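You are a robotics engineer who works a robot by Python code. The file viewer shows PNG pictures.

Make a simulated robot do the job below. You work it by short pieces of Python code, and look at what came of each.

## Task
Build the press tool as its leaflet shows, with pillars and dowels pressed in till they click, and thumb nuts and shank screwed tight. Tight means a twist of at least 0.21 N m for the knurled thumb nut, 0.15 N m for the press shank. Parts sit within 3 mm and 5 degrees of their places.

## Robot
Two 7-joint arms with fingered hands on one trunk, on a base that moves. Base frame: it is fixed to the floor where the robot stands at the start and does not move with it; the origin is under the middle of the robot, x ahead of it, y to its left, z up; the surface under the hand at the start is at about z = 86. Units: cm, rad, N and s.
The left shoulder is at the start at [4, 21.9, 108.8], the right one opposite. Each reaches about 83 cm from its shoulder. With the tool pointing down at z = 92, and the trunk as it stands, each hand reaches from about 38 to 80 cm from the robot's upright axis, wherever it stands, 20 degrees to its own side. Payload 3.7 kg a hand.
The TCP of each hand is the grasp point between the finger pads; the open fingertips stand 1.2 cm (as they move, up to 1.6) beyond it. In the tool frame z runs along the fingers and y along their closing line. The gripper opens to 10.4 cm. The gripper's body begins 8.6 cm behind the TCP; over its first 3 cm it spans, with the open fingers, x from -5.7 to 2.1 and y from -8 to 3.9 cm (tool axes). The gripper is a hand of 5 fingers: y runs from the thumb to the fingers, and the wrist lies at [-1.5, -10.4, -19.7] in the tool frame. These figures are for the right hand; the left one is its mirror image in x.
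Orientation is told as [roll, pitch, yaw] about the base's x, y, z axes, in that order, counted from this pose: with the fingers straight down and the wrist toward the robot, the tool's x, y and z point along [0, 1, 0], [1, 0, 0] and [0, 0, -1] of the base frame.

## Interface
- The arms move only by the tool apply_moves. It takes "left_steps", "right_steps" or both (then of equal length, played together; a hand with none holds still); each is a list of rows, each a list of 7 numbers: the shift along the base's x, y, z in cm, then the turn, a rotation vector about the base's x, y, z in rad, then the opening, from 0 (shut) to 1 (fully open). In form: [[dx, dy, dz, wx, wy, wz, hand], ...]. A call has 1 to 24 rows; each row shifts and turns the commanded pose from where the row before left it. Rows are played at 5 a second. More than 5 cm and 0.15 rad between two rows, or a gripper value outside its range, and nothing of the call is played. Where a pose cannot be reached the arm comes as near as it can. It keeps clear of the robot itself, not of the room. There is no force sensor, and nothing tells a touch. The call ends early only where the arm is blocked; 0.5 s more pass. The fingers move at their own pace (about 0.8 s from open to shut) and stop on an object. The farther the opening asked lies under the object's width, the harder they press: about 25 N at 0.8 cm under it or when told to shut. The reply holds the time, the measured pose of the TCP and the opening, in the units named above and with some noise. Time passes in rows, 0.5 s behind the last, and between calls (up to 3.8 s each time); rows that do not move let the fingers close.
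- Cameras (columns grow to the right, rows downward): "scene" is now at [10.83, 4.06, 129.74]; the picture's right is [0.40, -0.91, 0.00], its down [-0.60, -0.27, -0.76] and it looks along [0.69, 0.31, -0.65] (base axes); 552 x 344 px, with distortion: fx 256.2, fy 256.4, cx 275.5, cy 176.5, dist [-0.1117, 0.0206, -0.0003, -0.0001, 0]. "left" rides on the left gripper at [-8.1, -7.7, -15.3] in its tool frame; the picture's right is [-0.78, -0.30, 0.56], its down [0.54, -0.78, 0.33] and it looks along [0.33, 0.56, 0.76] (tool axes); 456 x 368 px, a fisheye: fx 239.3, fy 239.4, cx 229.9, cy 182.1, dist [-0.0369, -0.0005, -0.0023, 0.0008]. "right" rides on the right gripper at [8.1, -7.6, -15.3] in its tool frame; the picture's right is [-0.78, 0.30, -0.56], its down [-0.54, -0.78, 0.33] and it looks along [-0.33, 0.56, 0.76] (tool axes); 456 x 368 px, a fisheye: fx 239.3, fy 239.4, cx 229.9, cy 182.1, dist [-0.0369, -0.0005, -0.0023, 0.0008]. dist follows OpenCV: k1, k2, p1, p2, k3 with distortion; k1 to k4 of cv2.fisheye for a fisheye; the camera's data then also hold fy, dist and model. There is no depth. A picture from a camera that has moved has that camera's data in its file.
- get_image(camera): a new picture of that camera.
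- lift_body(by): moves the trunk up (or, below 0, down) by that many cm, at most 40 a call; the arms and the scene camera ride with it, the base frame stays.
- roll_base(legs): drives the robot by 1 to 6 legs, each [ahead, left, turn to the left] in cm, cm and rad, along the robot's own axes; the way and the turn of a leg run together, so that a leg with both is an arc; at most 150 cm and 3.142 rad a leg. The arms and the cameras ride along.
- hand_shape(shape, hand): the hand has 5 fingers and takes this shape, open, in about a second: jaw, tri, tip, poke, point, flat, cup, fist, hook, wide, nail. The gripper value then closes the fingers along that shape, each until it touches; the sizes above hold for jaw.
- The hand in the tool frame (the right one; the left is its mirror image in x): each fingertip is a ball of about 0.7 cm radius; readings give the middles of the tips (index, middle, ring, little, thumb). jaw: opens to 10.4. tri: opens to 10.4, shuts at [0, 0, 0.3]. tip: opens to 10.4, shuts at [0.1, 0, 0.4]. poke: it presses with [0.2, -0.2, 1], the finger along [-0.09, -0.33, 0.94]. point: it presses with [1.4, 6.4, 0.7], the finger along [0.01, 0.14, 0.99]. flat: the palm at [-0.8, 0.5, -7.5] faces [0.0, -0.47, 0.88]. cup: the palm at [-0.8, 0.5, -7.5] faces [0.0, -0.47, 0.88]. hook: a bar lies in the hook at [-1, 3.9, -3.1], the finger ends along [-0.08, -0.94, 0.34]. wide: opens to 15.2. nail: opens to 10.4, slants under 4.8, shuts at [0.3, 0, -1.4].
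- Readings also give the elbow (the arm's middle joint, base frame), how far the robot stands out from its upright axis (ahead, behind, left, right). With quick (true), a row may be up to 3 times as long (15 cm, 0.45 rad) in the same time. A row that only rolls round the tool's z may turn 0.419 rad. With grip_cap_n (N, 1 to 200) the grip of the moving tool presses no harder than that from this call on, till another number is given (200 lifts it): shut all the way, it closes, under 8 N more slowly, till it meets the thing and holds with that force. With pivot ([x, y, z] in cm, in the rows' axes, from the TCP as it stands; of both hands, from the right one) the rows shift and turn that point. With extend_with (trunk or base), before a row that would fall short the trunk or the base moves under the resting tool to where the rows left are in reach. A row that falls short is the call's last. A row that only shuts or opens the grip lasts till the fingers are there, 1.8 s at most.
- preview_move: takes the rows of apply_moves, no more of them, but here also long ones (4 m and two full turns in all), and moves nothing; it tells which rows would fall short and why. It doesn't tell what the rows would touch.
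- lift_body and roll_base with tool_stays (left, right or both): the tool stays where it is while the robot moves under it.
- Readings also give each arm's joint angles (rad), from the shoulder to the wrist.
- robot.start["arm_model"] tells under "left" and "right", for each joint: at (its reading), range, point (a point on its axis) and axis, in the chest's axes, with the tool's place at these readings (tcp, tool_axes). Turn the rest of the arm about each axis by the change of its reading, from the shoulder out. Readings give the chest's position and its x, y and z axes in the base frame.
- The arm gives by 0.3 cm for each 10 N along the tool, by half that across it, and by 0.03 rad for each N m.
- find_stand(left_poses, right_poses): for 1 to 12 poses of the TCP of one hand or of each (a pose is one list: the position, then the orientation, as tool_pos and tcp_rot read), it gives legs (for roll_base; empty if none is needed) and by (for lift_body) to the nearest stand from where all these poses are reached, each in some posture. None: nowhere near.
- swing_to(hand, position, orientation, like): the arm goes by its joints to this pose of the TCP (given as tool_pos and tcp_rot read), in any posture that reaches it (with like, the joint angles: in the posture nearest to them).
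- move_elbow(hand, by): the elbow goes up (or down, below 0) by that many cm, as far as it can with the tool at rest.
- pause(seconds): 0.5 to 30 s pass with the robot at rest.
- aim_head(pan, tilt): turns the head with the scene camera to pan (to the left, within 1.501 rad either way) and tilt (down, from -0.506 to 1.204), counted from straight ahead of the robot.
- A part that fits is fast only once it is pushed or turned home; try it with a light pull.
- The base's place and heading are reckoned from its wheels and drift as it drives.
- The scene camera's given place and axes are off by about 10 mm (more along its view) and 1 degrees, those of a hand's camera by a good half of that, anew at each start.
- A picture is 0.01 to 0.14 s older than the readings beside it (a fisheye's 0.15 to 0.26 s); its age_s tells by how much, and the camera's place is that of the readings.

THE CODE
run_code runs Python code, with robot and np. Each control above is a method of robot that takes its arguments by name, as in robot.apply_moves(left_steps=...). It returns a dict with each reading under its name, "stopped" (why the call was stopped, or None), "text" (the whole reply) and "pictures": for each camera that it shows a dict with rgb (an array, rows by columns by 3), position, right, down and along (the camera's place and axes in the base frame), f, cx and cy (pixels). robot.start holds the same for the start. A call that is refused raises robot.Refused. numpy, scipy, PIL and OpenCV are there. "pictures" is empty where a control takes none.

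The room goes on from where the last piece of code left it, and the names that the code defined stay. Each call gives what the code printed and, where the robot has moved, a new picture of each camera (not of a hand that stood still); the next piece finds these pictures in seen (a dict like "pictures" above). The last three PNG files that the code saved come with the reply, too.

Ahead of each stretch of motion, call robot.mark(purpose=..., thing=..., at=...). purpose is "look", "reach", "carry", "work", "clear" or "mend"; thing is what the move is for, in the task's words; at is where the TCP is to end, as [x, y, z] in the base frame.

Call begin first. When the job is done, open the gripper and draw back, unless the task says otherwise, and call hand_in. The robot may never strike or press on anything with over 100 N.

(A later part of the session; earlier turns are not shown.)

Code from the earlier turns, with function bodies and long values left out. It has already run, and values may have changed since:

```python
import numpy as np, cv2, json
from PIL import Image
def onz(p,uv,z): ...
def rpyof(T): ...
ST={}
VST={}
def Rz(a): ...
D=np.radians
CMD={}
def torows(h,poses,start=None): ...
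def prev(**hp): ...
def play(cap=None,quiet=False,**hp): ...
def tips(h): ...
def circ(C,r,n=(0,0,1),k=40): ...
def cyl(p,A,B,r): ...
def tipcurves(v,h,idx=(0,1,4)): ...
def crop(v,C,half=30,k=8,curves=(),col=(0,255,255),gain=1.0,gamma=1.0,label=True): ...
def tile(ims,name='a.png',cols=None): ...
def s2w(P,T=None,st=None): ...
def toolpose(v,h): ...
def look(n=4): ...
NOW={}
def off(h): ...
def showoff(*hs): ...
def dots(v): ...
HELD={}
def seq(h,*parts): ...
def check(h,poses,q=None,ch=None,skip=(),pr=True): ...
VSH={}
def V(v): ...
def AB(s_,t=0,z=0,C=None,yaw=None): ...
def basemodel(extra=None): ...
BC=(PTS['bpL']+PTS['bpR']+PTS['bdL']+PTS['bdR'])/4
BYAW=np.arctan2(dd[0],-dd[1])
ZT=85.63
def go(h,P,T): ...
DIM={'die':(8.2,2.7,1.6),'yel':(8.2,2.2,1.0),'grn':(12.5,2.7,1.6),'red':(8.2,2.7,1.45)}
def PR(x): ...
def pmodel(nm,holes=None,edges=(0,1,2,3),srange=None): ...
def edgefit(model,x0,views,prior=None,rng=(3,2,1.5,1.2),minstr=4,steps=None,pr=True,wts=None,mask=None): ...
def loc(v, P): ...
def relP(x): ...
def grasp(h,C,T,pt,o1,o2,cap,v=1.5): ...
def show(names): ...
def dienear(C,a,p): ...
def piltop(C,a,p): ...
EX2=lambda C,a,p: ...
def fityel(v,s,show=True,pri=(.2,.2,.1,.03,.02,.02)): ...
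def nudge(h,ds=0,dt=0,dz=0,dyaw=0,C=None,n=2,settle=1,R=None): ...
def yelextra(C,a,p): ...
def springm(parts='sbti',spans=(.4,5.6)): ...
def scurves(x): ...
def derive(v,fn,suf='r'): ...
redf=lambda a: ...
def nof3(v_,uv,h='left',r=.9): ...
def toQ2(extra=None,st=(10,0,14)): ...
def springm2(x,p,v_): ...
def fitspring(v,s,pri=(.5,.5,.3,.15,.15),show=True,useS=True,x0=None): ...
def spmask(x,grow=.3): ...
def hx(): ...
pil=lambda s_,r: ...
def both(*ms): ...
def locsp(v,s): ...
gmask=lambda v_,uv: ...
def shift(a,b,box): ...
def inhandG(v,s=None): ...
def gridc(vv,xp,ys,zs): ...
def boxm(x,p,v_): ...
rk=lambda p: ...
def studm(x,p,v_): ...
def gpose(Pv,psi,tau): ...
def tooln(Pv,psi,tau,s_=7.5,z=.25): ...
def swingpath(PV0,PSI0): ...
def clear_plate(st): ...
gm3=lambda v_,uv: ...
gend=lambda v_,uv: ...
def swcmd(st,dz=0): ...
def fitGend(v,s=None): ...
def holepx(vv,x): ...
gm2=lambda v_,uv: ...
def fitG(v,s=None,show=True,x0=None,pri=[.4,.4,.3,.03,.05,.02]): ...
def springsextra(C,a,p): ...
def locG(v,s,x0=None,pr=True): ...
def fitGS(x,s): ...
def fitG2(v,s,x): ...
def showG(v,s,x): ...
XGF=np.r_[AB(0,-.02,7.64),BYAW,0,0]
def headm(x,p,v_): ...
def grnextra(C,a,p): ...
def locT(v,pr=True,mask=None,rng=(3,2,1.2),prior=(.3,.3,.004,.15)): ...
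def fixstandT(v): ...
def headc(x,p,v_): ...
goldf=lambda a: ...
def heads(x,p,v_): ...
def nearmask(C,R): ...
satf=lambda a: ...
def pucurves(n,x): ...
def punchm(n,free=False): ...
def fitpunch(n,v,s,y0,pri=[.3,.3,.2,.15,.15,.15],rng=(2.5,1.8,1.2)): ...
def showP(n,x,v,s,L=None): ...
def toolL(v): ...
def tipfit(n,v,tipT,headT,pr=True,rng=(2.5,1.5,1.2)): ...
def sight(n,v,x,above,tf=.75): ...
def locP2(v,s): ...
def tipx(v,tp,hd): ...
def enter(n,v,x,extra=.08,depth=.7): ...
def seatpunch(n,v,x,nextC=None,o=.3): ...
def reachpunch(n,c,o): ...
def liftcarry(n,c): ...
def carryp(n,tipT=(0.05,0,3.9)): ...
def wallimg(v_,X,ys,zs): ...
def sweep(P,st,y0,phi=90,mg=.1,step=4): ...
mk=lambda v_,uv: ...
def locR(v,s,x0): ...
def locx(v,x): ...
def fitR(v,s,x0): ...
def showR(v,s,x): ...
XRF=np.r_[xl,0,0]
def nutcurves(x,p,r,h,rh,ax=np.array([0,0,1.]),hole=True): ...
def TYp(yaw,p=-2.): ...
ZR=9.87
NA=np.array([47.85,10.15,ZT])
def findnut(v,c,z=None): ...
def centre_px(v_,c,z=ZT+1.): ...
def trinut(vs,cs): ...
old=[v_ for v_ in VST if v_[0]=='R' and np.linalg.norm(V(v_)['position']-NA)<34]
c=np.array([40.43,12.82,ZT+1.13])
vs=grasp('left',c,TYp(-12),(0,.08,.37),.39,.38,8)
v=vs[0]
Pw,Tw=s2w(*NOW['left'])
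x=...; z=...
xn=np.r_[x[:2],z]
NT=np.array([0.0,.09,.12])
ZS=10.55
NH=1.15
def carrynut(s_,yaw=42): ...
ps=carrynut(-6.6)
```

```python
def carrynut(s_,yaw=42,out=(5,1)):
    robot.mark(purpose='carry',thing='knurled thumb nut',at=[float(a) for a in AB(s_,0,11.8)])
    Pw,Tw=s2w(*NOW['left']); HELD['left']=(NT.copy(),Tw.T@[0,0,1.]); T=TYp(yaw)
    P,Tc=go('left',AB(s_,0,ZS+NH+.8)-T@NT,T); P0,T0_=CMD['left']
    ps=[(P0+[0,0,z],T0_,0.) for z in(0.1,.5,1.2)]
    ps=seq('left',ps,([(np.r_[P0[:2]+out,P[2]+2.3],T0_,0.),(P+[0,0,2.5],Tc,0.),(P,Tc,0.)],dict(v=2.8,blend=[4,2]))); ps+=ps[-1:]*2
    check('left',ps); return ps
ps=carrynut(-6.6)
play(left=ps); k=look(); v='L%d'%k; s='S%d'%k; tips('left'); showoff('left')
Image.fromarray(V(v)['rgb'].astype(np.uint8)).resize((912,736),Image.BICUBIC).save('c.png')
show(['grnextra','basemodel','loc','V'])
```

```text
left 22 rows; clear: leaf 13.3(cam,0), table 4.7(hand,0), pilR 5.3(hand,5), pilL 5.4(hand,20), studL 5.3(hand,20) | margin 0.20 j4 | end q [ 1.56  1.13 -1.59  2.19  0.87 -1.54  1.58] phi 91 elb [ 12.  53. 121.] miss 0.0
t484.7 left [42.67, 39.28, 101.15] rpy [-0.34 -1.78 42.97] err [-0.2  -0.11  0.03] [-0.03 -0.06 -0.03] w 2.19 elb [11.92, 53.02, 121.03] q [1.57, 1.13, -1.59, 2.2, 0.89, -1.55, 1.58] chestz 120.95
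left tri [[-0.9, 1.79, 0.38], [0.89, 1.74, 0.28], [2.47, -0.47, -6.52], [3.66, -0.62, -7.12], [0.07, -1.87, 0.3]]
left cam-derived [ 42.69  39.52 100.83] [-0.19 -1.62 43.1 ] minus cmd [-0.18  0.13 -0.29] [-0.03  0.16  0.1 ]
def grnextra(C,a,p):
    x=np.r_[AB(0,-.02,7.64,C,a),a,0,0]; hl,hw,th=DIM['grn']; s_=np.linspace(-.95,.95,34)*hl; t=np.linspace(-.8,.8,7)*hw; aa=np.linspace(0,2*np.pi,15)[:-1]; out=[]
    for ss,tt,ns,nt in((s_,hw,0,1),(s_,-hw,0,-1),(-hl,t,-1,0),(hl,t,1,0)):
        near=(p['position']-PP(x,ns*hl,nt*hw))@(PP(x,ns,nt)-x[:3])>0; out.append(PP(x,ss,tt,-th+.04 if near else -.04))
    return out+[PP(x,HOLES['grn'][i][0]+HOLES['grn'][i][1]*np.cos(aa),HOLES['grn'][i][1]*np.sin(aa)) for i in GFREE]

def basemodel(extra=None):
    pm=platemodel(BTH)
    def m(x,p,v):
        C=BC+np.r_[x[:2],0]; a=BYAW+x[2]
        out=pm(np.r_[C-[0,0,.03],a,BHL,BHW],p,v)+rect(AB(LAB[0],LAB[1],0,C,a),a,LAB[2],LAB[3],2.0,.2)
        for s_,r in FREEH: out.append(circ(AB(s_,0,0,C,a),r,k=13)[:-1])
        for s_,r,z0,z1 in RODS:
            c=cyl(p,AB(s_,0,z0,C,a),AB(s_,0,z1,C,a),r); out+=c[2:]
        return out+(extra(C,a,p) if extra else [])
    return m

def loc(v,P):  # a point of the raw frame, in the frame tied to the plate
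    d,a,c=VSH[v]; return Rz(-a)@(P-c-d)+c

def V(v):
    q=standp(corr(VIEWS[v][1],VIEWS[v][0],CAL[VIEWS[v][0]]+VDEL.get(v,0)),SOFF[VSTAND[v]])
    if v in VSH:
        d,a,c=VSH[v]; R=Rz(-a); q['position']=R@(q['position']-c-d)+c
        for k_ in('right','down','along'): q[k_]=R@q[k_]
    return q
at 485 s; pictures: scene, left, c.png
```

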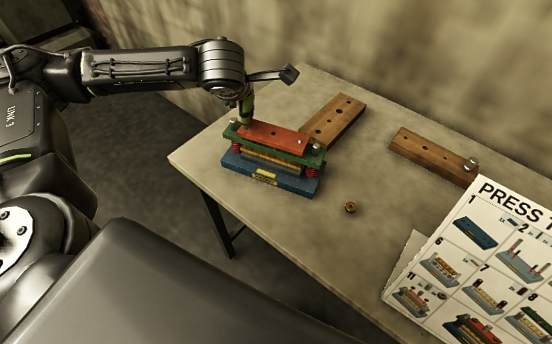

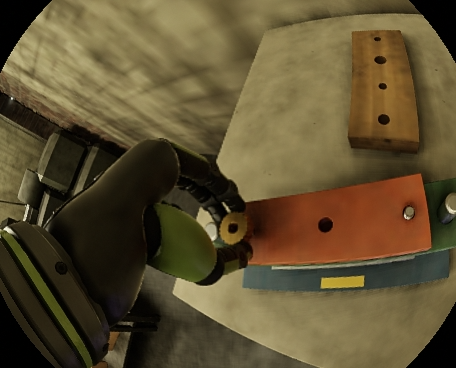

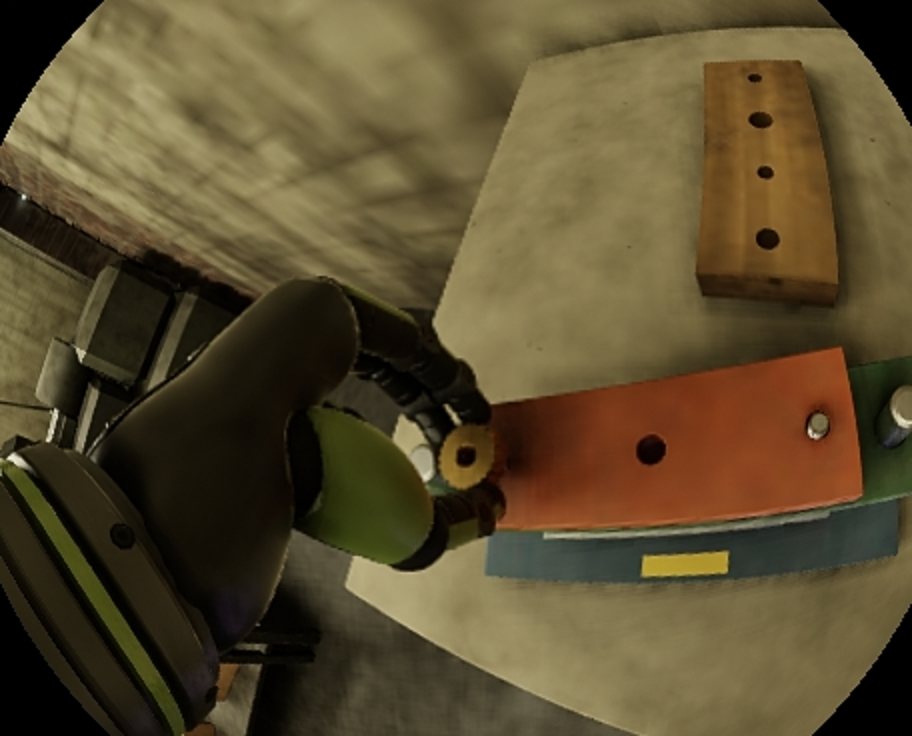

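```python
def occl(p,X,boxes):
    o=p['position']; hid=np.zeros(len(X),bool)
    for x_,(hl,hw,th) in boxes:
        R=PR(x_); oo=R.T@(o-x_[:3]); dd=(X-o)@R; lo_=np.array([-hw,-hl,-th]); hi_=np.array([hw,hl,0.])
        with np.errstate(all='ignore'): t1=(lo_-oo)/dd; t2=(hi_-oo)/dd
        tn=np.minimum(t1,t2).max(1); tf=np.maximum(t1,t2).min(1); hid|=(tn<tf)&(tn<.999)&(tf>0)
    return hid
def grow(nm,g=.2): a=DIM[nm]; return (a[0]+g,a[1]+g,a[2])
def asmcurves(p,v_,shank=False):
    out=[]; bm=basemodel(None)(np.zeros(3),p,v_); gr=grnextra(BC,BYAW,p); rd=pmodel('red',holes=[] if shank else [1])(XRF,p,v_)
    BR=(XRF,grow('red')); BG=(XGF,grow('grn')); BS=(np.r_[AB(0,0,3.7),BYAW,0,0],(8.4,2.95,3.7))
    for cs,bx in((bm,[BR,BG,BS]),(gr,[BR]),(rd,[])):
        for c in cs:
            k_=~occl(p,c,bx)
            for run in np.split(np.arange(len(c)),np.where(np.diff(k_*1)!=0)[0]+1):
                if k_[run[0]] and len(run)>2: out.append(c[run])
    return out
def handmask(v_,uv,R=3.0):
    P,T=toolpose(v_,'left'); P=loc(v_,P) if v_ in VSH else P; p=V(v_)
    if v_[0]=='L': return nearmask(P,R)(v_,uv)
    ok=nearmask(P,R)(v_,uv)
    for t,r in(([1.5,-5,-12.5],4.5),([1.7,-1,-9.5],4.3),([1.7,2,-6.5],4),([0,-4,-6],2.5),([0,-3,-3],2),([0,3,-3],2.5),([1.5,-10.4,-19.7],5),([-8.6,-8.5,-16.5],3)): ok&=nearmask(P+T@np.array(t),r)(v_,uv)
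    return ok
def locA(v_,pr=True,shank=False,rng=(4,2,1.2)):
    VSH.pop(v_,None); p=V(v_); cs=asmcurves(p,v_,shank)
    def m(x,p,vv): return [(c-BC)@Rz(x[2]).T+BC+[x[0],x[1],x[3]] for c in cs]
    x=edgefit(m,np.zeros(4),[v_],prior=(.3,.3,.005,.2),rng=rng,minstr=6,pr=False,mask=handmask); a,n,w=edgefit.tg[v_]; VSH[v_]=(np.r_[x[:2],x[3]],x[2],BC.copy())
    if pr: print('locA',v_,x[[0,1,3]],'%.2f deg'%np.degrees(x[2]),'n',(w>0).sum(),'sd',edgefit.sd[[0,1,3]])
    return x
XRF=np.r_[AB(0,.03,9.88),BYAW+D(.35),0,0]
for v_ in('L161',v,'S161',s): locA(v_)
def stz(X): d=np.array(X)-BC; return np.array([d@(AB(1)-BC),d@(AB(0,1)-BC),d[2]])
xr_=edgefit(pmodel('red',holes=[1]),XRF,['L161',v,'S161'],prior=[.2,.2,.2,.02,.02,.02],rng=(1.5,1.2),mask=handmask); print(relP(xr_))
Pl,Tl=toolL(v); print('nut top',stz(Pl+Tl@NT))
def nutshow(v,s,s_,C=None):
    Pl,Tl=toolL(v); C=Pl+Tl@NT if C is None else C; st=lambda p:[(c_,(255,0,255)) for q in(-6.6,6.6) for c_ in cyl(p,AB(q,0,ZR-.0),AB(q,0,ZS),.36)]
    nu=lambda p:[circ(C,1.4),circ(C,.45),circ(C-[0,0,NH],1.4)]
    tile([crop(v,C-[0,0,.5],(36,34),8,lambda p:nu(p)+st(p),gamma=.6),crop(v,C-[0,0,.5],(36,34),8,gamma=.55),crop(s,C-[0,0,.5],(19,19),14,lambda p:nu(p)+st(p),gamma=.6),crop(s,C-[0,0,.5],(19,19),14,gamma=.6)],cols=2)
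nutshow(v,s,-6.6)
tile([crop(v,(300,225),(150,90),4,lambda p:asmcurves(p,v)+[circ(AB(6.6,0,ZS),.33),circ(AB(-10.5,0,10.25),.9)],gamma=.7)],'b.png')
```

```text
locA L161 [0.09 0.1  0.09] 0.23 deg n 133 sd [0.01 0.01 0.03]
locA L164 [ 0.11 -0.14  0.09] 0.19 deg n 131 sd [0.01 0.01 0.02]
locA S161 [ 0.06 -0.03 -0.02] 0.05 deg n 177 sd [0.04 0.04 0.06]
locA S164 [ 0.04 -0.05  0.  ] 0.04 deg n 181 sd [0.04 0.04 0.06]
edgefit L161 n30 med0.15 L164 n61 med0.22 S161 n54 med0.19 sd [0.01, 0.01, 0.019, 0.002, 0.004, 0.007]
('s 0.00 t 0.02 z 9.90 yaw 0.32 tilt', array([-0.05, -0.35]))
nut top [-6.74 -0.18 12.19]
at 485 s; pictures: a.png, b.png
```

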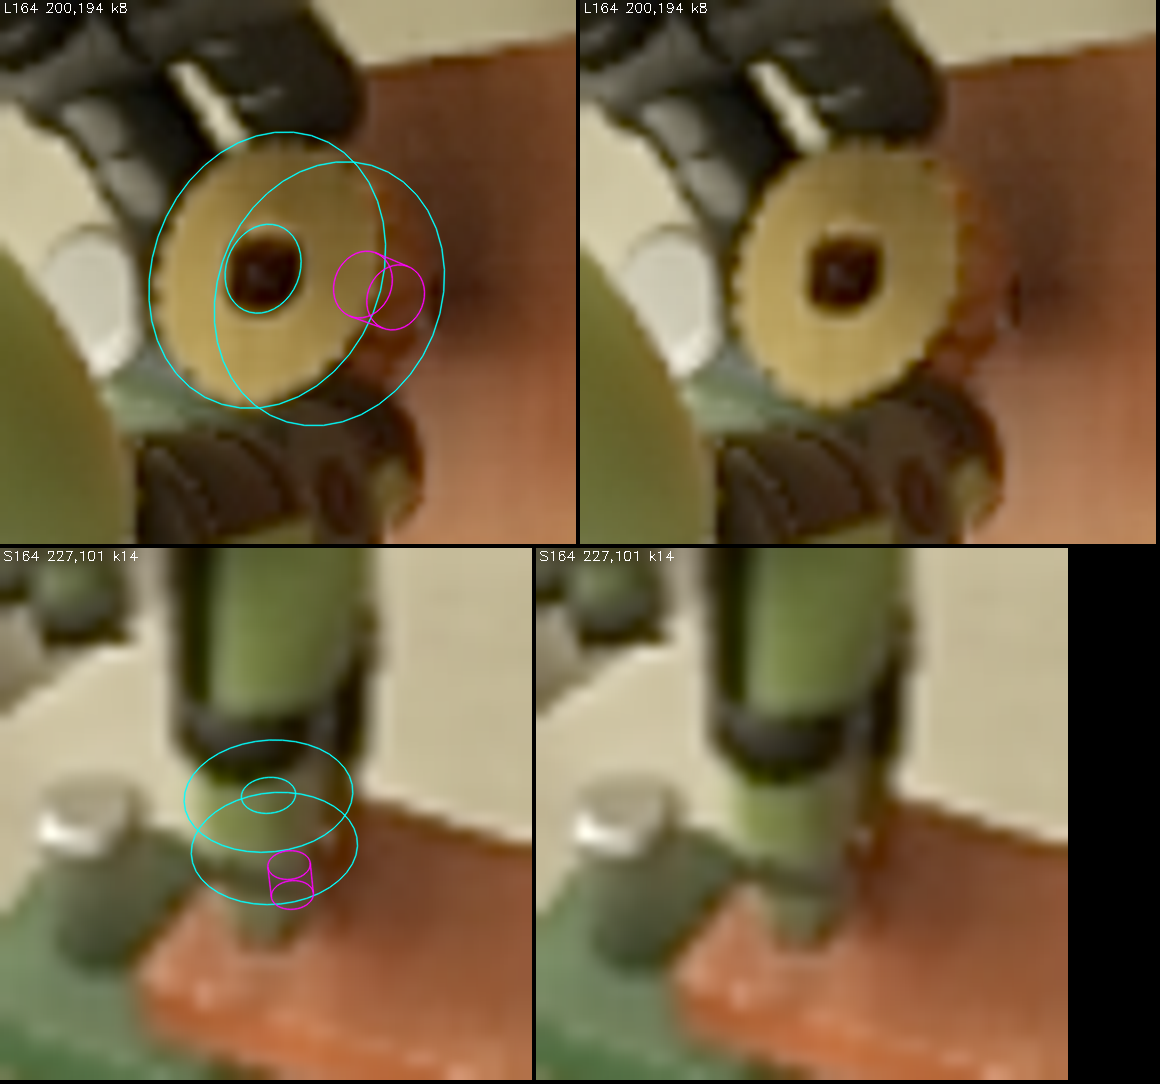

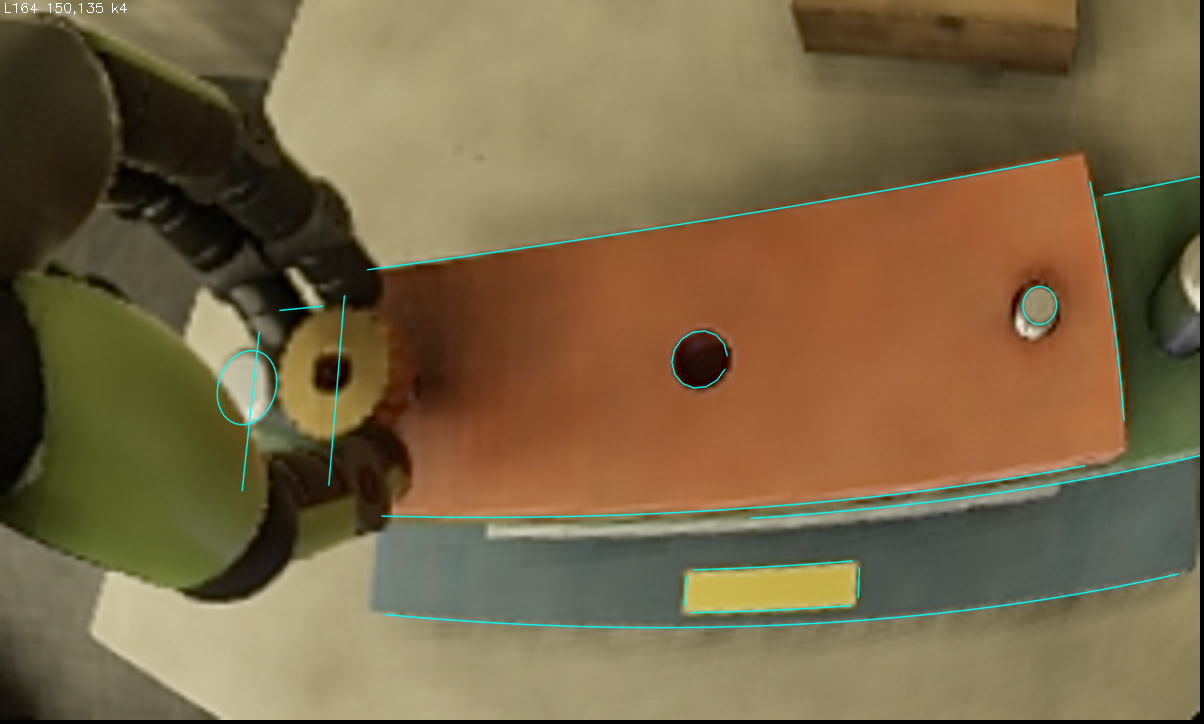

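```python
def nutfit(v,zt=.12,pr=True,free_tilt=True):
    P,T=toolL(v); a=np.linspace(0,2*np.pi,41)[:-1]
    def m(y,p,v_):
        C=P+T@np.r_[y[:2],zt]; ax=np.r_[y[3:5],1.]; ax/=np.linalg.norm(ax); return [circ(C,y[2],ax,k=49)[:-1]]
    y=edgefit(m,np.r_[NT[:2],1.32,0,0],[v],prior=[.2,.2,.1]+[.1 if free_tilt else .001]*2,rng=(2,1.5,1.2),mask=mk,pr=pr); C=P+T@np.r_[y[:2],zt]
    if pr: print('nut tool',y[:3],'tilt',np.degrees(y[3:5]),'top',stz(C))
    return y,C
y,C=nutfit(v); y0,C0=nutfit(v,free_tilt=False)
ax=np.r_[y[3:5],1.]; tile([crop(v,C,(24,22),14,[circ(C,y[2],ax/np.linalg.norm(ax)),(circ(C0,y0[2]),(255,0,255))]+dots(v),gamma=.6)])
```

```text
edgefit L164 n27 med0.20 sd [0.01, 0.014, 0.015, 0.022, 0.018]
nut tool [-0.02  0.13  1.39] tilt [-2.11  3.83] top [-6.74 -0.14 12.19]
edgefit L164 n30 med0.36 sd [0.01, 0.017, 0.009, 0.001, 0.001]
nut tool [-0.01  0.1   1.33] tilt [-0.  0.] top [-6.73 -0.17 12.19]
at 485 s; pictures: a.png
```

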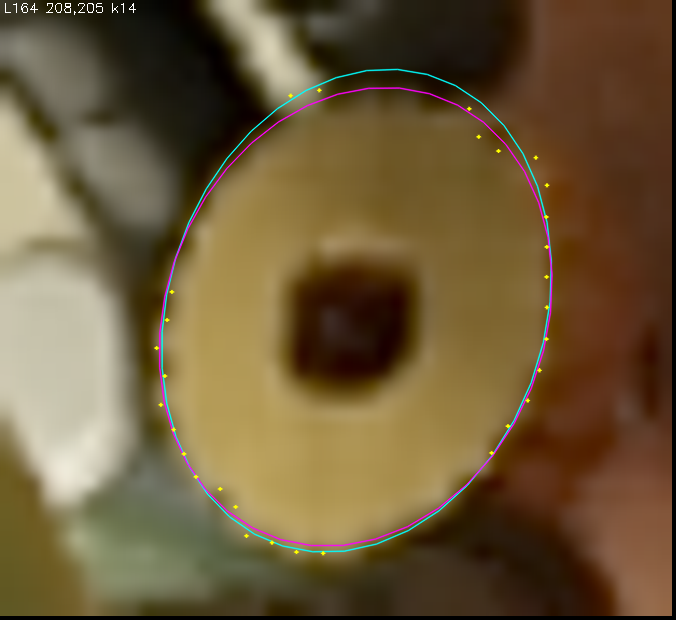

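```python
NT=np.array([0.01,.06,.12])
def nutpos(v): Pl,Tl=toolL(v); return stz(Pl+Tl@NT)
q=nutpos(v); print(q)
v,s=nudge('left',ds=-6.6-q[0],dt=-q[1],dz=-.25,n=2,settle=2); locA(v); locA(s); print(nutpos(v)); y,C=nutfit(v,free_tilt=False); tips('left')
```

```text
[-6.73 -0.21 12.19]
left cam-derived [ 43.01  39.42 100.62] [-0.15 -1.71 42.97] minus cmd [-0.1   0.1  -0.25] [ 0.07  0.12 -0.02]
locA L165 [ 0.23 -0.09  0.01] 0.06 deg n 125 sd [0.01 0.01 0.02]
locA S165 [ 0.03 -0.08  0.03] -0.00 deg n 181 sd [0.04 0.04 0.06]
[-6.52 -0.07 12.06]
edgefit L165 n30 med0.21 sd [0.009, 0.013, 0.008, 0.001, 0.001]
nut tool [-0.    0.09  1.32] tilt [-0.  0.] top [-6.52 -0.04 12.06]
left tri [[-0.9, 1.79, 0.38], [0.89, 1.74, 0.28], [2.47, -0.47, -6.52], [3.66, -0.62, -7.12], [0.07, -1.87, 0.3]]
at 486 s; pictures: scene
```

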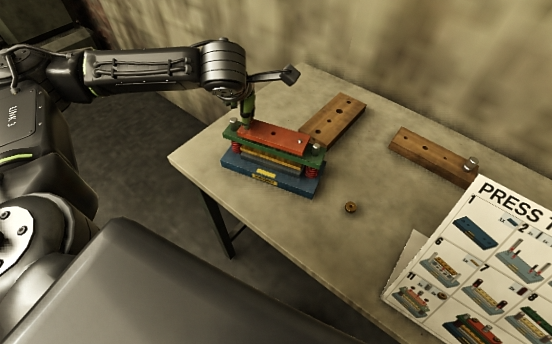

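```python
P,T=CMD['left']; d=AB(-.07,.06,0)-BC; e0=off('left')[0].copy()
play(left=[(P+d-[0,0,z],T,0.) for z in(0.05,.2,.4,.55,.55,.55)],quiet=True); k=look(); v='L%d'%k; s='S%d'%k; print('give',off('left')[0]-e0); tips('left')
locA(v); locA(s); print(nutpos(v)); y,C=nutfit(v,free_tilt=False); nutshow(v,s,-6.6)
```

```text
give [ 0.02 -0.    0.26]
left tri [[-0.9, 1.79, 0.38], [0.89, 1.74, 0.28], [2.47, -0.47, -6.52], [3.66, -0.62, -7.12], [0.07, -1.87, 0.3]]
locA L166 [ 0.25 -0.14  0.19] 0.11 deg n 122 sd [0.01 0.01 0.02]
locA S166 [ 0.04 -0.05  0.01] 0.06 deg n 181 sd [0.04 0.04 0.06]
[-6.63  0.01 11.6 ]
edgefit L166 n30 med0.20 sd [0.008, 0.013, 0.007, 0.001, 0.001]
nut tool [0.06 0.12 1.31] tilt [-0.  0.] top [-6.71  0.04 11.6 ]
at 487 s; pictures: scene, left, a.png
```

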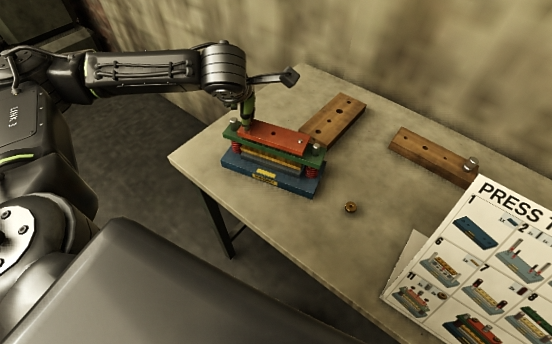

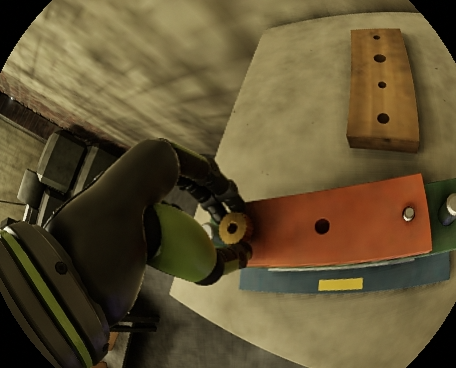

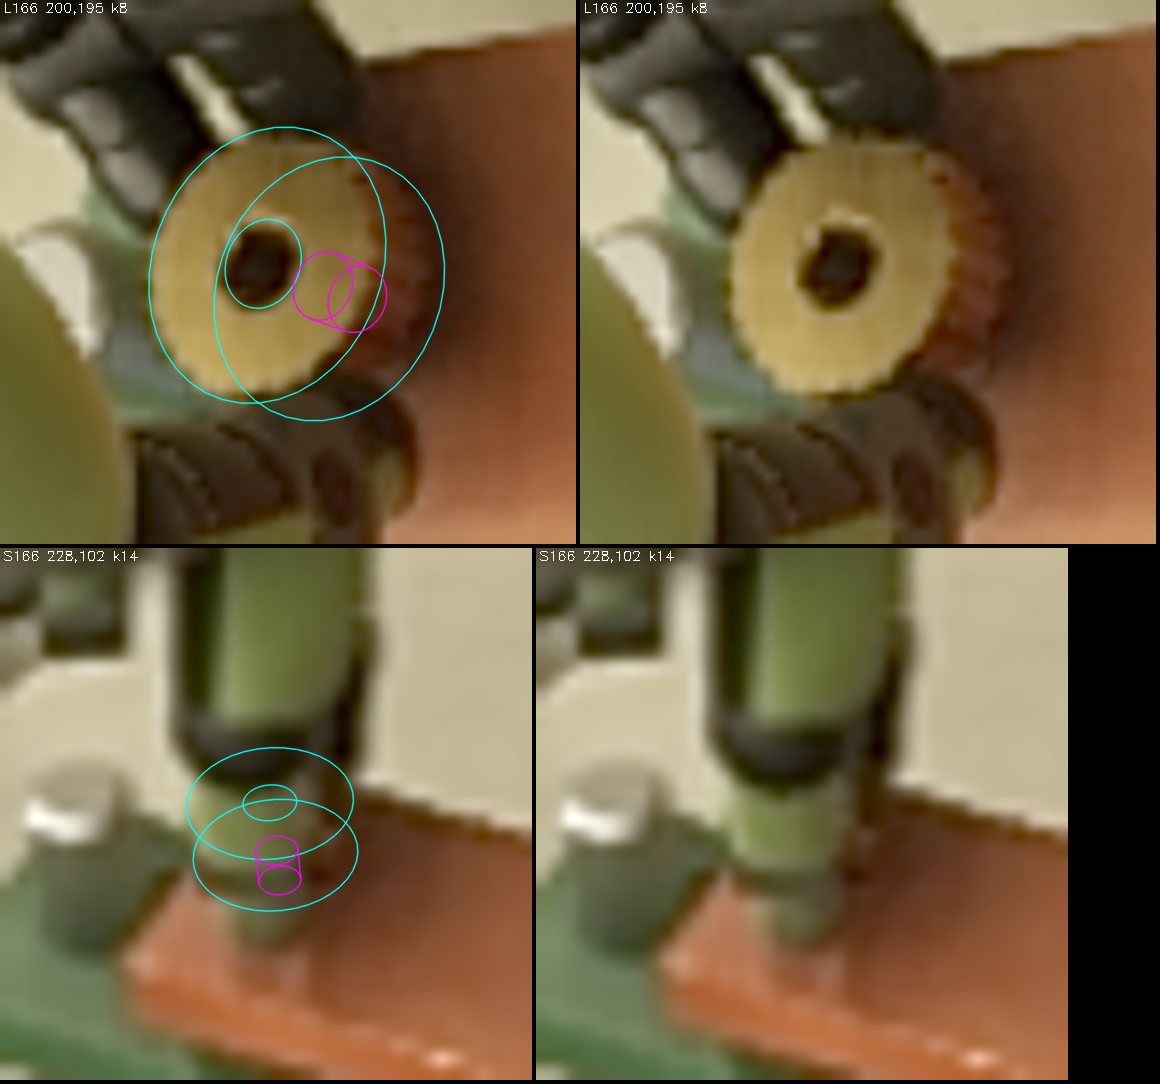

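```python
def yawnow(): return np.degrees(rpyof(s2w(*CMD['left'])[1])[2])
def arc(P,T,dyaw,d=(0,0,0),o=0.,piv=NT,w=.145,ease=True):
    C=P+T@piv; n=int(np.ceil(abs(D(dyaw))/w)); pr=np.ones(n)
    if ease and n>3:
        n+=1; pr=np.ones(n); pr[0]=.5; pr[-1]=.5
    u=np.cumsum(pr)/pr.sum(); out=[]
    for f in u: R=Rz(D(dyaw)*f); Tn=R@T; out.append((C+np.array(d)*f-Tn@piv,Tn,o))
    return out
LOG=[]
def status(s_,tag='',pic=False):
    k=look(); v='L%d'%k; s='S%d'%k; locA(v,pr=False); q=nutpos(v); Pl,Tl=toolL(v); y,C=nutfit(v,free_tilt=False,pr=False)
    # nut top if it lies on the stud axis
    o=V(v)['position']; r=C-o; A=AB(s_,0,0); t=(A-o)[:2]@r[:2]/(r[:2]@r[:2]); X=stz(o+r*t)
    cm=stz(s2w(CMD['left'][0]+CMD['left'][1]@NT)); yw=np.degrees(rpyof(Tl)[2])
    print('%s %s yaw %.1f (cmd %.1f) hand %s cmd %s | nut in tool %s r %.2f | on-axis top %s | w %.2f'%(tag,v,yw,yawnow(),q.round(2),cm.round(2),y[:2].round(2),y[2],X.round(2),ST['left_grip_width']))
    LOG.append((v,yw,q,cm,y,X))
    if pic: locA(s,pr=False); nutshow(v,s,s_,o+r*t)
    return v,s,q,X
robot.mark(purpose='work',thing='knurled thumb nut',at=[float(a) for a in AB(-6.6,0,11.2)])
v,s,q,X=status(-6.6,'start')
P,T=CMD['left']; ps=arc(P,T,-50,(0,0,-.12)); play(left=ps+ps[-1:],quiet=True); v,s,q,X=status(-6.6,'50',True); tips('left')
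```

```text
Traceback (most recent call last):
  File "code256", line 20, in <module>
    v,s,q,X=status(-6.6,'start')
            ~~~~~~^^^^^^^^^^^^^^
  File "code256", line 11, in status
    k=look(); v='L%d'%k; s='S%d'%k; locA(v,pr=False); q=nutpos(v); Pl,Tl=toolL(v); y,C=nutfit(v,free_tilt=False,pr=False)
  File "code16", line 17, in look
    p=snap(a+str(k),c,n)
  File "code8", line 18, in snap
    p=avg(cam,n); VIEWS[name]=(cam,p); VSTAND[name]=STAND; VST[name]=dict(LOG[-1]); return p
                                                                          ~~~^^^^
IndexError: list index out of range
at 487 s; pictures: none, as the robot has not moved
```

```python
LOG=[dict(VST['L166'])]; NLOG=[]
def status(s_,tag='',pic=False):
    k=look(); v='L%d'%k; s='S%d'%k; locA(v,pr=False); q=nutpos(v); Pl,Tl=toolL(v); y,C=nutfit(v,free_tilt=False,pr=False)
    o=V(v)['position']; r=C-o; A=AB(s_,0,0); t=(A-o)[:2]@r[:2]/(r[:2]@r[:2]); X=stz(o+r*t)
    cm=stz(s2w(CMD['left'][0]+CMD['left'][1]@NT)); yw=np.degrees(rpyof(Tl)[2])
    print('%s %s yaw %.1f (cmd %.1f) hand %s cmd %s | nut in tool %s r %.2f | on-axis top %s | w %.2f'%(tag,v,yw,yawnow(),q.round(2),cm.round(2),y[:2].round(2),y[2],X.round(2),ST['left_grip_width']))
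    NLOG.append((v,yw,q,cm,y,X))
    if pic: locA(s,pr=False); nutshow(v,s,s_,o+r*t)
    return v,s,q,X
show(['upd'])
v,s,q,X=status(-6.6,'start')
P,T=CMD['left']; ps=arc(P,T,-50,(0,0,-.12)); play(left=ps+ps[-1:],quiet=True); v,s,q,X=status(-6.6,'50',True); tips('left')
```

```text
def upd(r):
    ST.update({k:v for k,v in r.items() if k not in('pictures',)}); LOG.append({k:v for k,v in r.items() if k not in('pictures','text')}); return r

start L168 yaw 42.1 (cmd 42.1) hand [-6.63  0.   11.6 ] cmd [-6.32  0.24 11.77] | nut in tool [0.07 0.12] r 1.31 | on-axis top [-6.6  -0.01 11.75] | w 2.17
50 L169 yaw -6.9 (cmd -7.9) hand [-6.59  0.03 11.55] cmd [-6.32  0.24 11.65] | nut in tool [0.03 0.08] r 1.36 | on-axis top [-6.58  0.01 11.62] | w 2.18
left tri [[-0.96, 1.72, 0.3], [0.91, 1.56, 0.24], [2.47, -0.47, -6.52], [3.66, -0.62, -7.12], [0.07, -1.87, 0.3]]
at 489 s; pictures: scene, left, a.png
```

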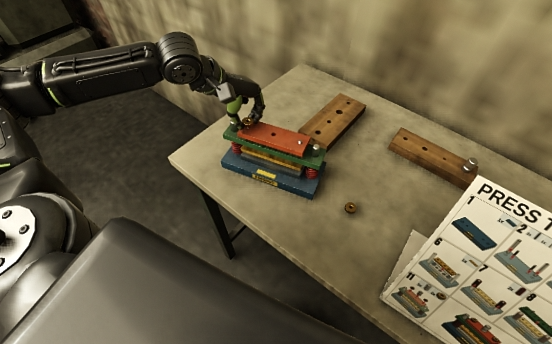

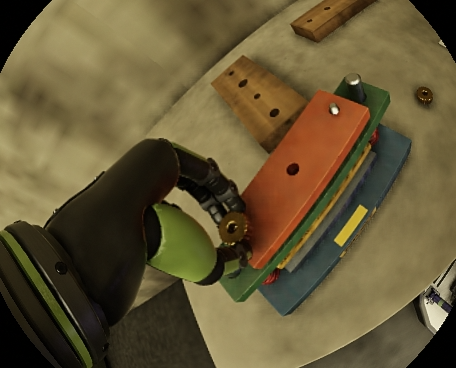

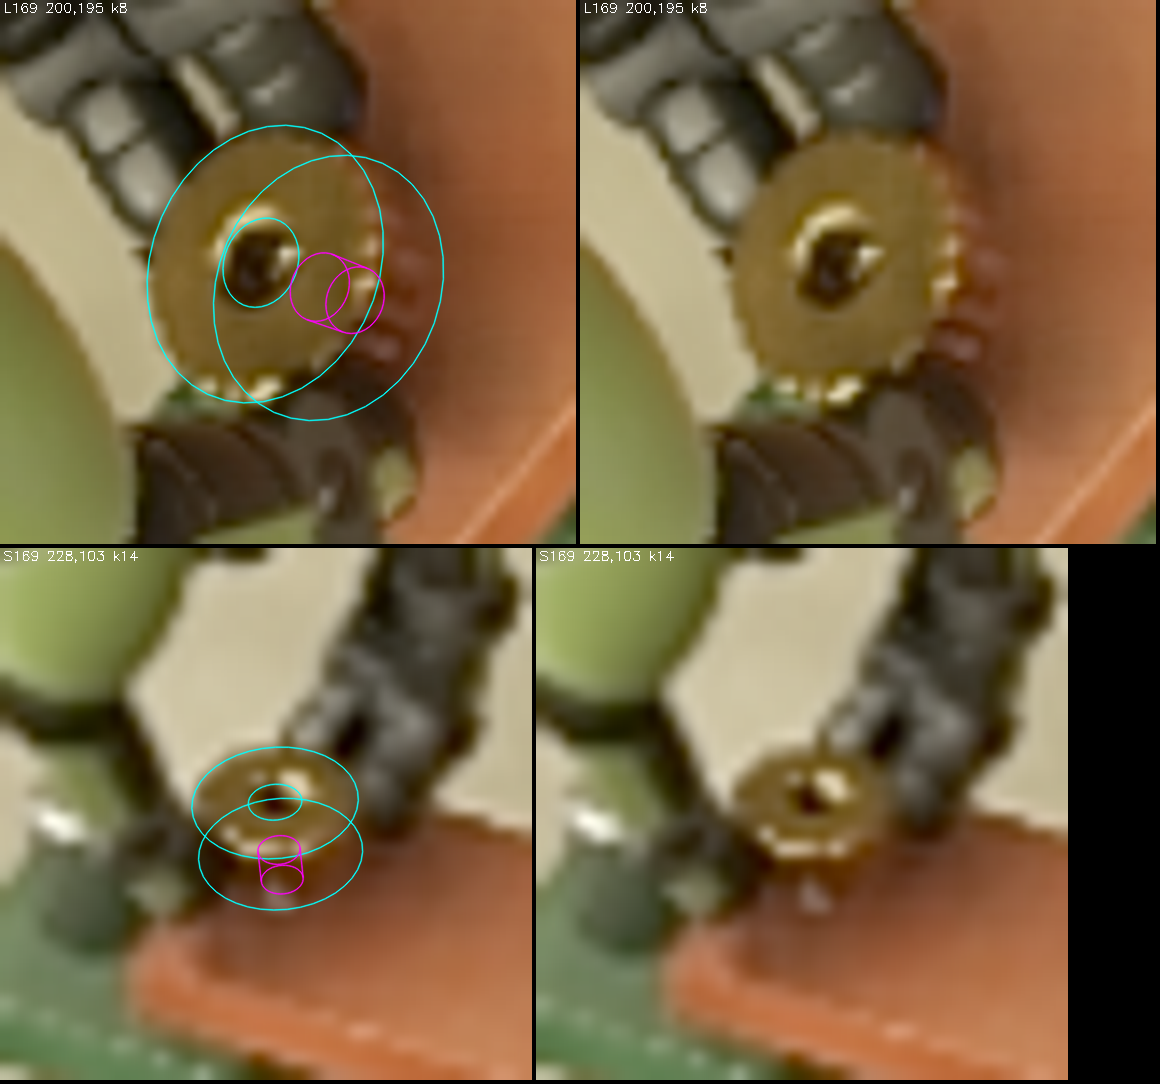

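```python
P,T=CMD['left']; ps=arc(P,T,-108,(0,0,-.15)); check('left',ps,skip=('studL',))
r=prev('left',ps) if False else None
print(robot.preview_move(left_steps=torows('left',ps))['text'][:400])
```

```text
left 14 rows; clear: leaf 37.3(cam,0), pilL 5.0(hand,9) | margin 0.23 j6 | end q [ 1.5   0.85 -1.51  1.21  2.17 -1.78 -1.84] phi 88 elb [ 20.  50. 120.] miss 0.0
every row is in reach
left fingertips at the last pose, as now bent (base frame): [[41.5, 38.4, 99.8], [43.2, 37.7, 99.8], [45.6, 39.1, 106.5], [46.8, 38.7, 107.1], [43.9, 41.2, 99.6]]
at 489 s; pictures: scene
```

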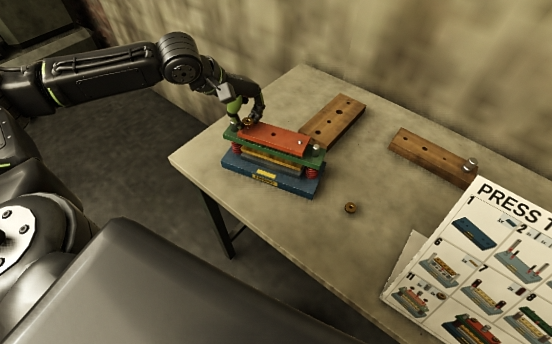

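```python
P,T=CMD['left']; ps=arc(P,T,-54,(0,0,-.06)); play(left=ps+ps[-1:],quiet=True); v,s,q,X=status(-6.6,'104'); tips('left')
if np.hypot(X[0]+6.6,X[1])<.15 and np.hypot(q[0]+6.6,q[1])<.25:
    P,T=CMD['left']; ps=arc(P,T,-54,(0,0,-.06)); play(left=ps+ps[-1:]); v,s,q,X=status(-6.6,'158',True); tips('left')
```

```text
104 L170 yaw -62.0 (cmd -61.9) hand [-6.51  0.09 11.47] cmd [-6.32  0.24 11.59] | nut in tool [0.05 0.14] r 1.42 | on-axis top [-6.56 -0.03 11.76] | w 2.23
left tri [[-0.96, 1.72, 0.3], [0.91, 1.56, 0.24], [2.47, -0.47, -6.52], [3.66, -0.62, -7.12], [0.07, -1.87, 0.3]]
t493.0 left [43.16, 39.46, 100.27] rpy [   0.11   -2.01 -114.99] err [-0.04 -0.05  0.19] [-0.39 -0.25  0.02] w 2.24 elb [19.56, 49.74, 119.81] q [1.51, 0.87, -1.51, 1.22, 2.18, -1.78, -1.84] chestz 121.08
158 L171 yaw -116.0 (cmd -115.9) hand [-6.54  0.05 11.5 ] cmd [-6.32  0.24 11.53] | nut in tool [0.03 0.17] r 1.40 | on-axis top [-6.6  -0.01 11.7 ] | w 2.24
left tri [[-0.91, 1.71, 0.4], [0.91, 1.56, 0.24], [2.47, -0.47, -6.52], [3.66, -0.62, -7.12], [0.05, -1.81, 0.26]]
at 493 s; pictures: scene, left, a.png
```

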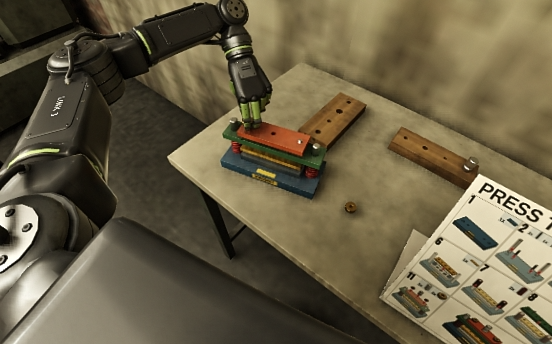

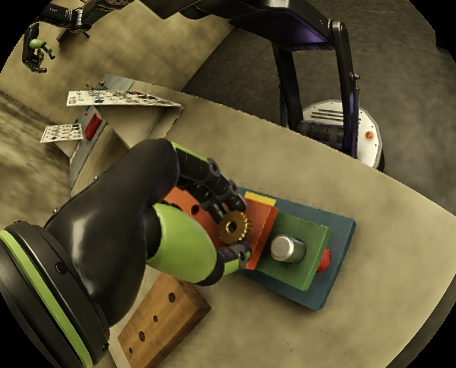

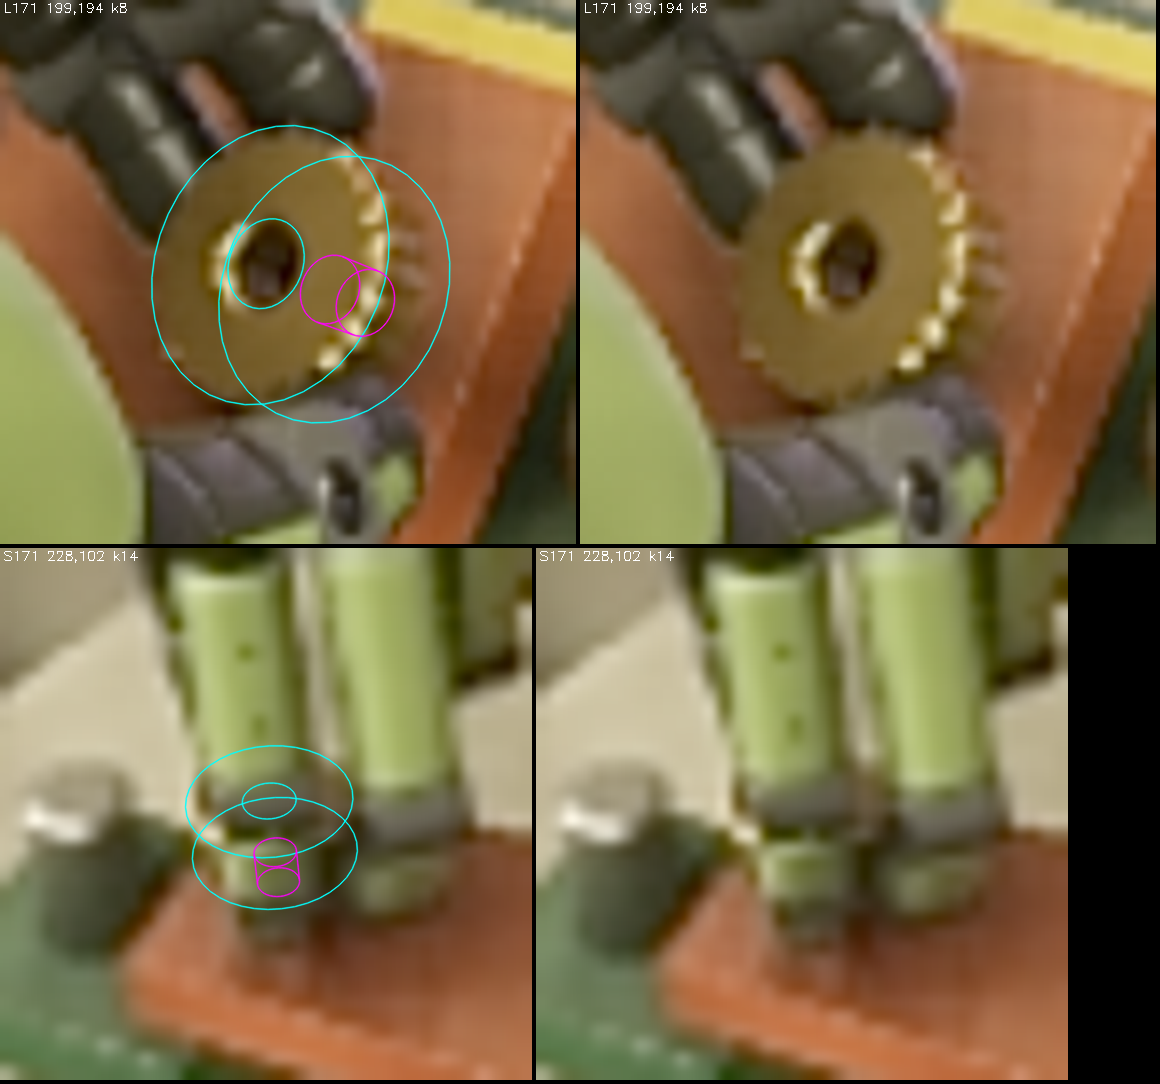

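```python
P,T=CMD['left']; play(left=[(P+[0,0,z],T,0.) for z in(.2,.4,.55,.55,.55)],quiet=True); v,s,q,X=status(-6.6,'pull',True); tips('left')
```

```text
pull L172 yaw -116.2 (cmd -115.9) hand [-6.56  0.01 11.59] cmd [-6.32  0.24 12.08] | nut in tool [0.   0.08] r 1.37 | on-axis top [-6.6  -0.01 11.67] | w 2.15
left tri [[-0.77, 1.69, 0.39], [0.84, 1.68, 0.36], [2.47, -0.47, -6.52], [3.66, -0.62, -7.12], [0.11, -1.85, 0.3]]
at 494 s; pictures: scene, a.png
```

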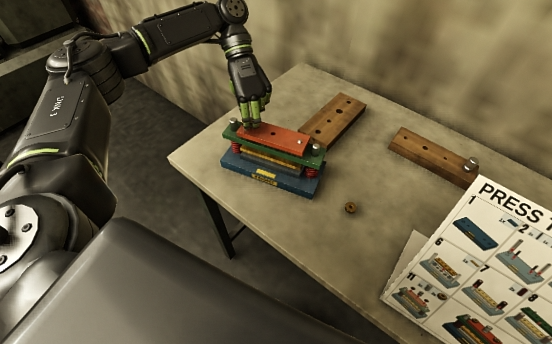

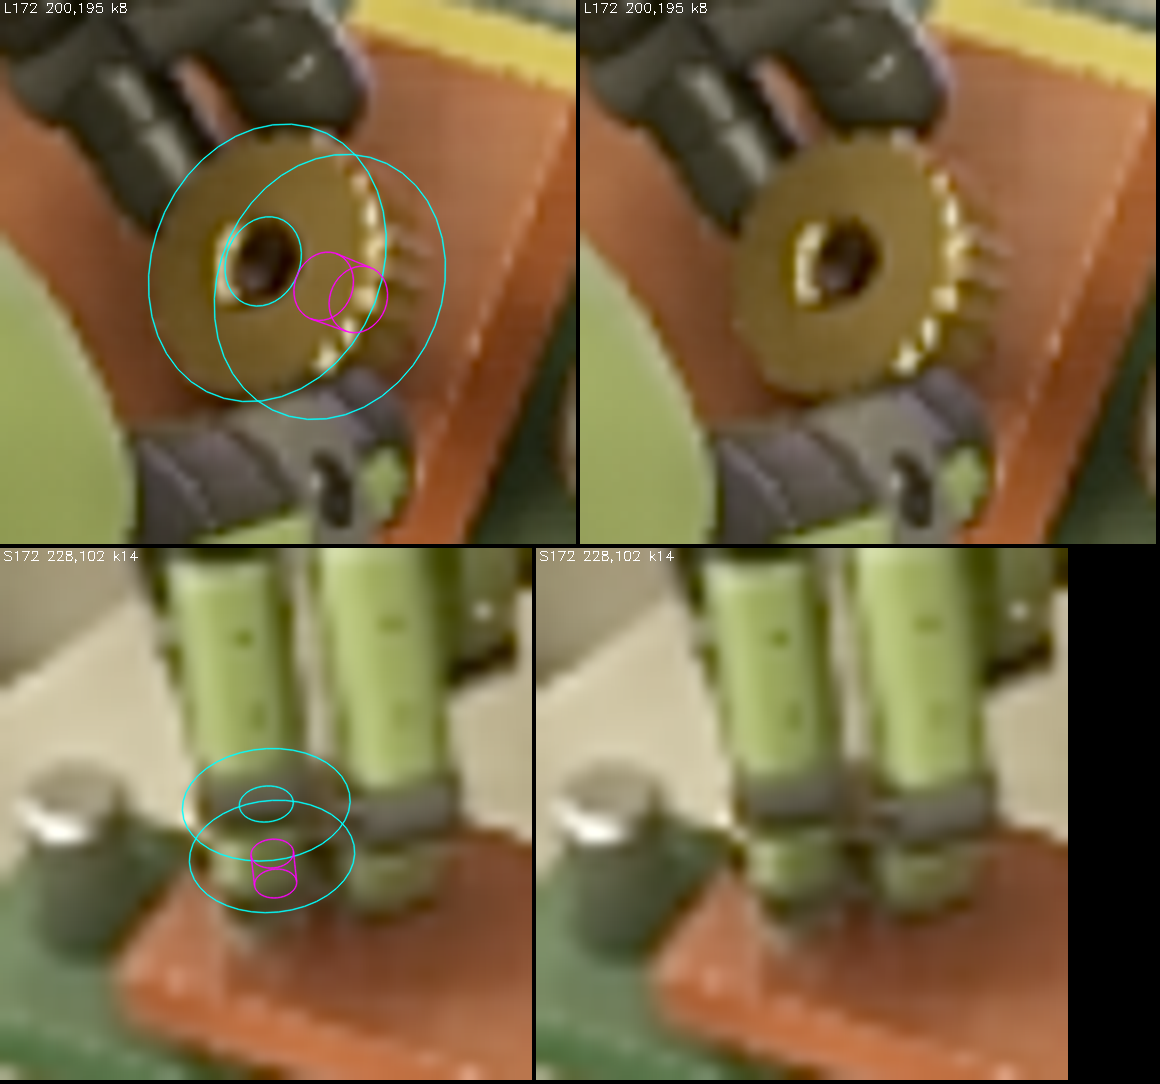

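```python
P,T=CMD['left']; play(left=[(P+[0,0,z],T,0.) for z in(.2,.35,.35,.35)],quiet=True); v,s,q,X=status(-6.6,'pull2',True); tips('left')
```

```text
pull2 L173 yaw -116.1 (cmd -115.9) hand [-6.58  0.01 11.98] cmd [-6.32  0.24 12.43] | nut in tool [-0.02  0.02] r 1.35 | on-axis top [-6.6   0.02 11.94] | w 2.04
left tri [[-0.77, 1.69, 0.39], [0.84, 1.68, 0.36], [2.47, -0.47, -6.52], [3.66, -0.62, -7.12], [0.11, -1.85, 0.3]]
at 495 s; pictures: scene, left, a.png
```

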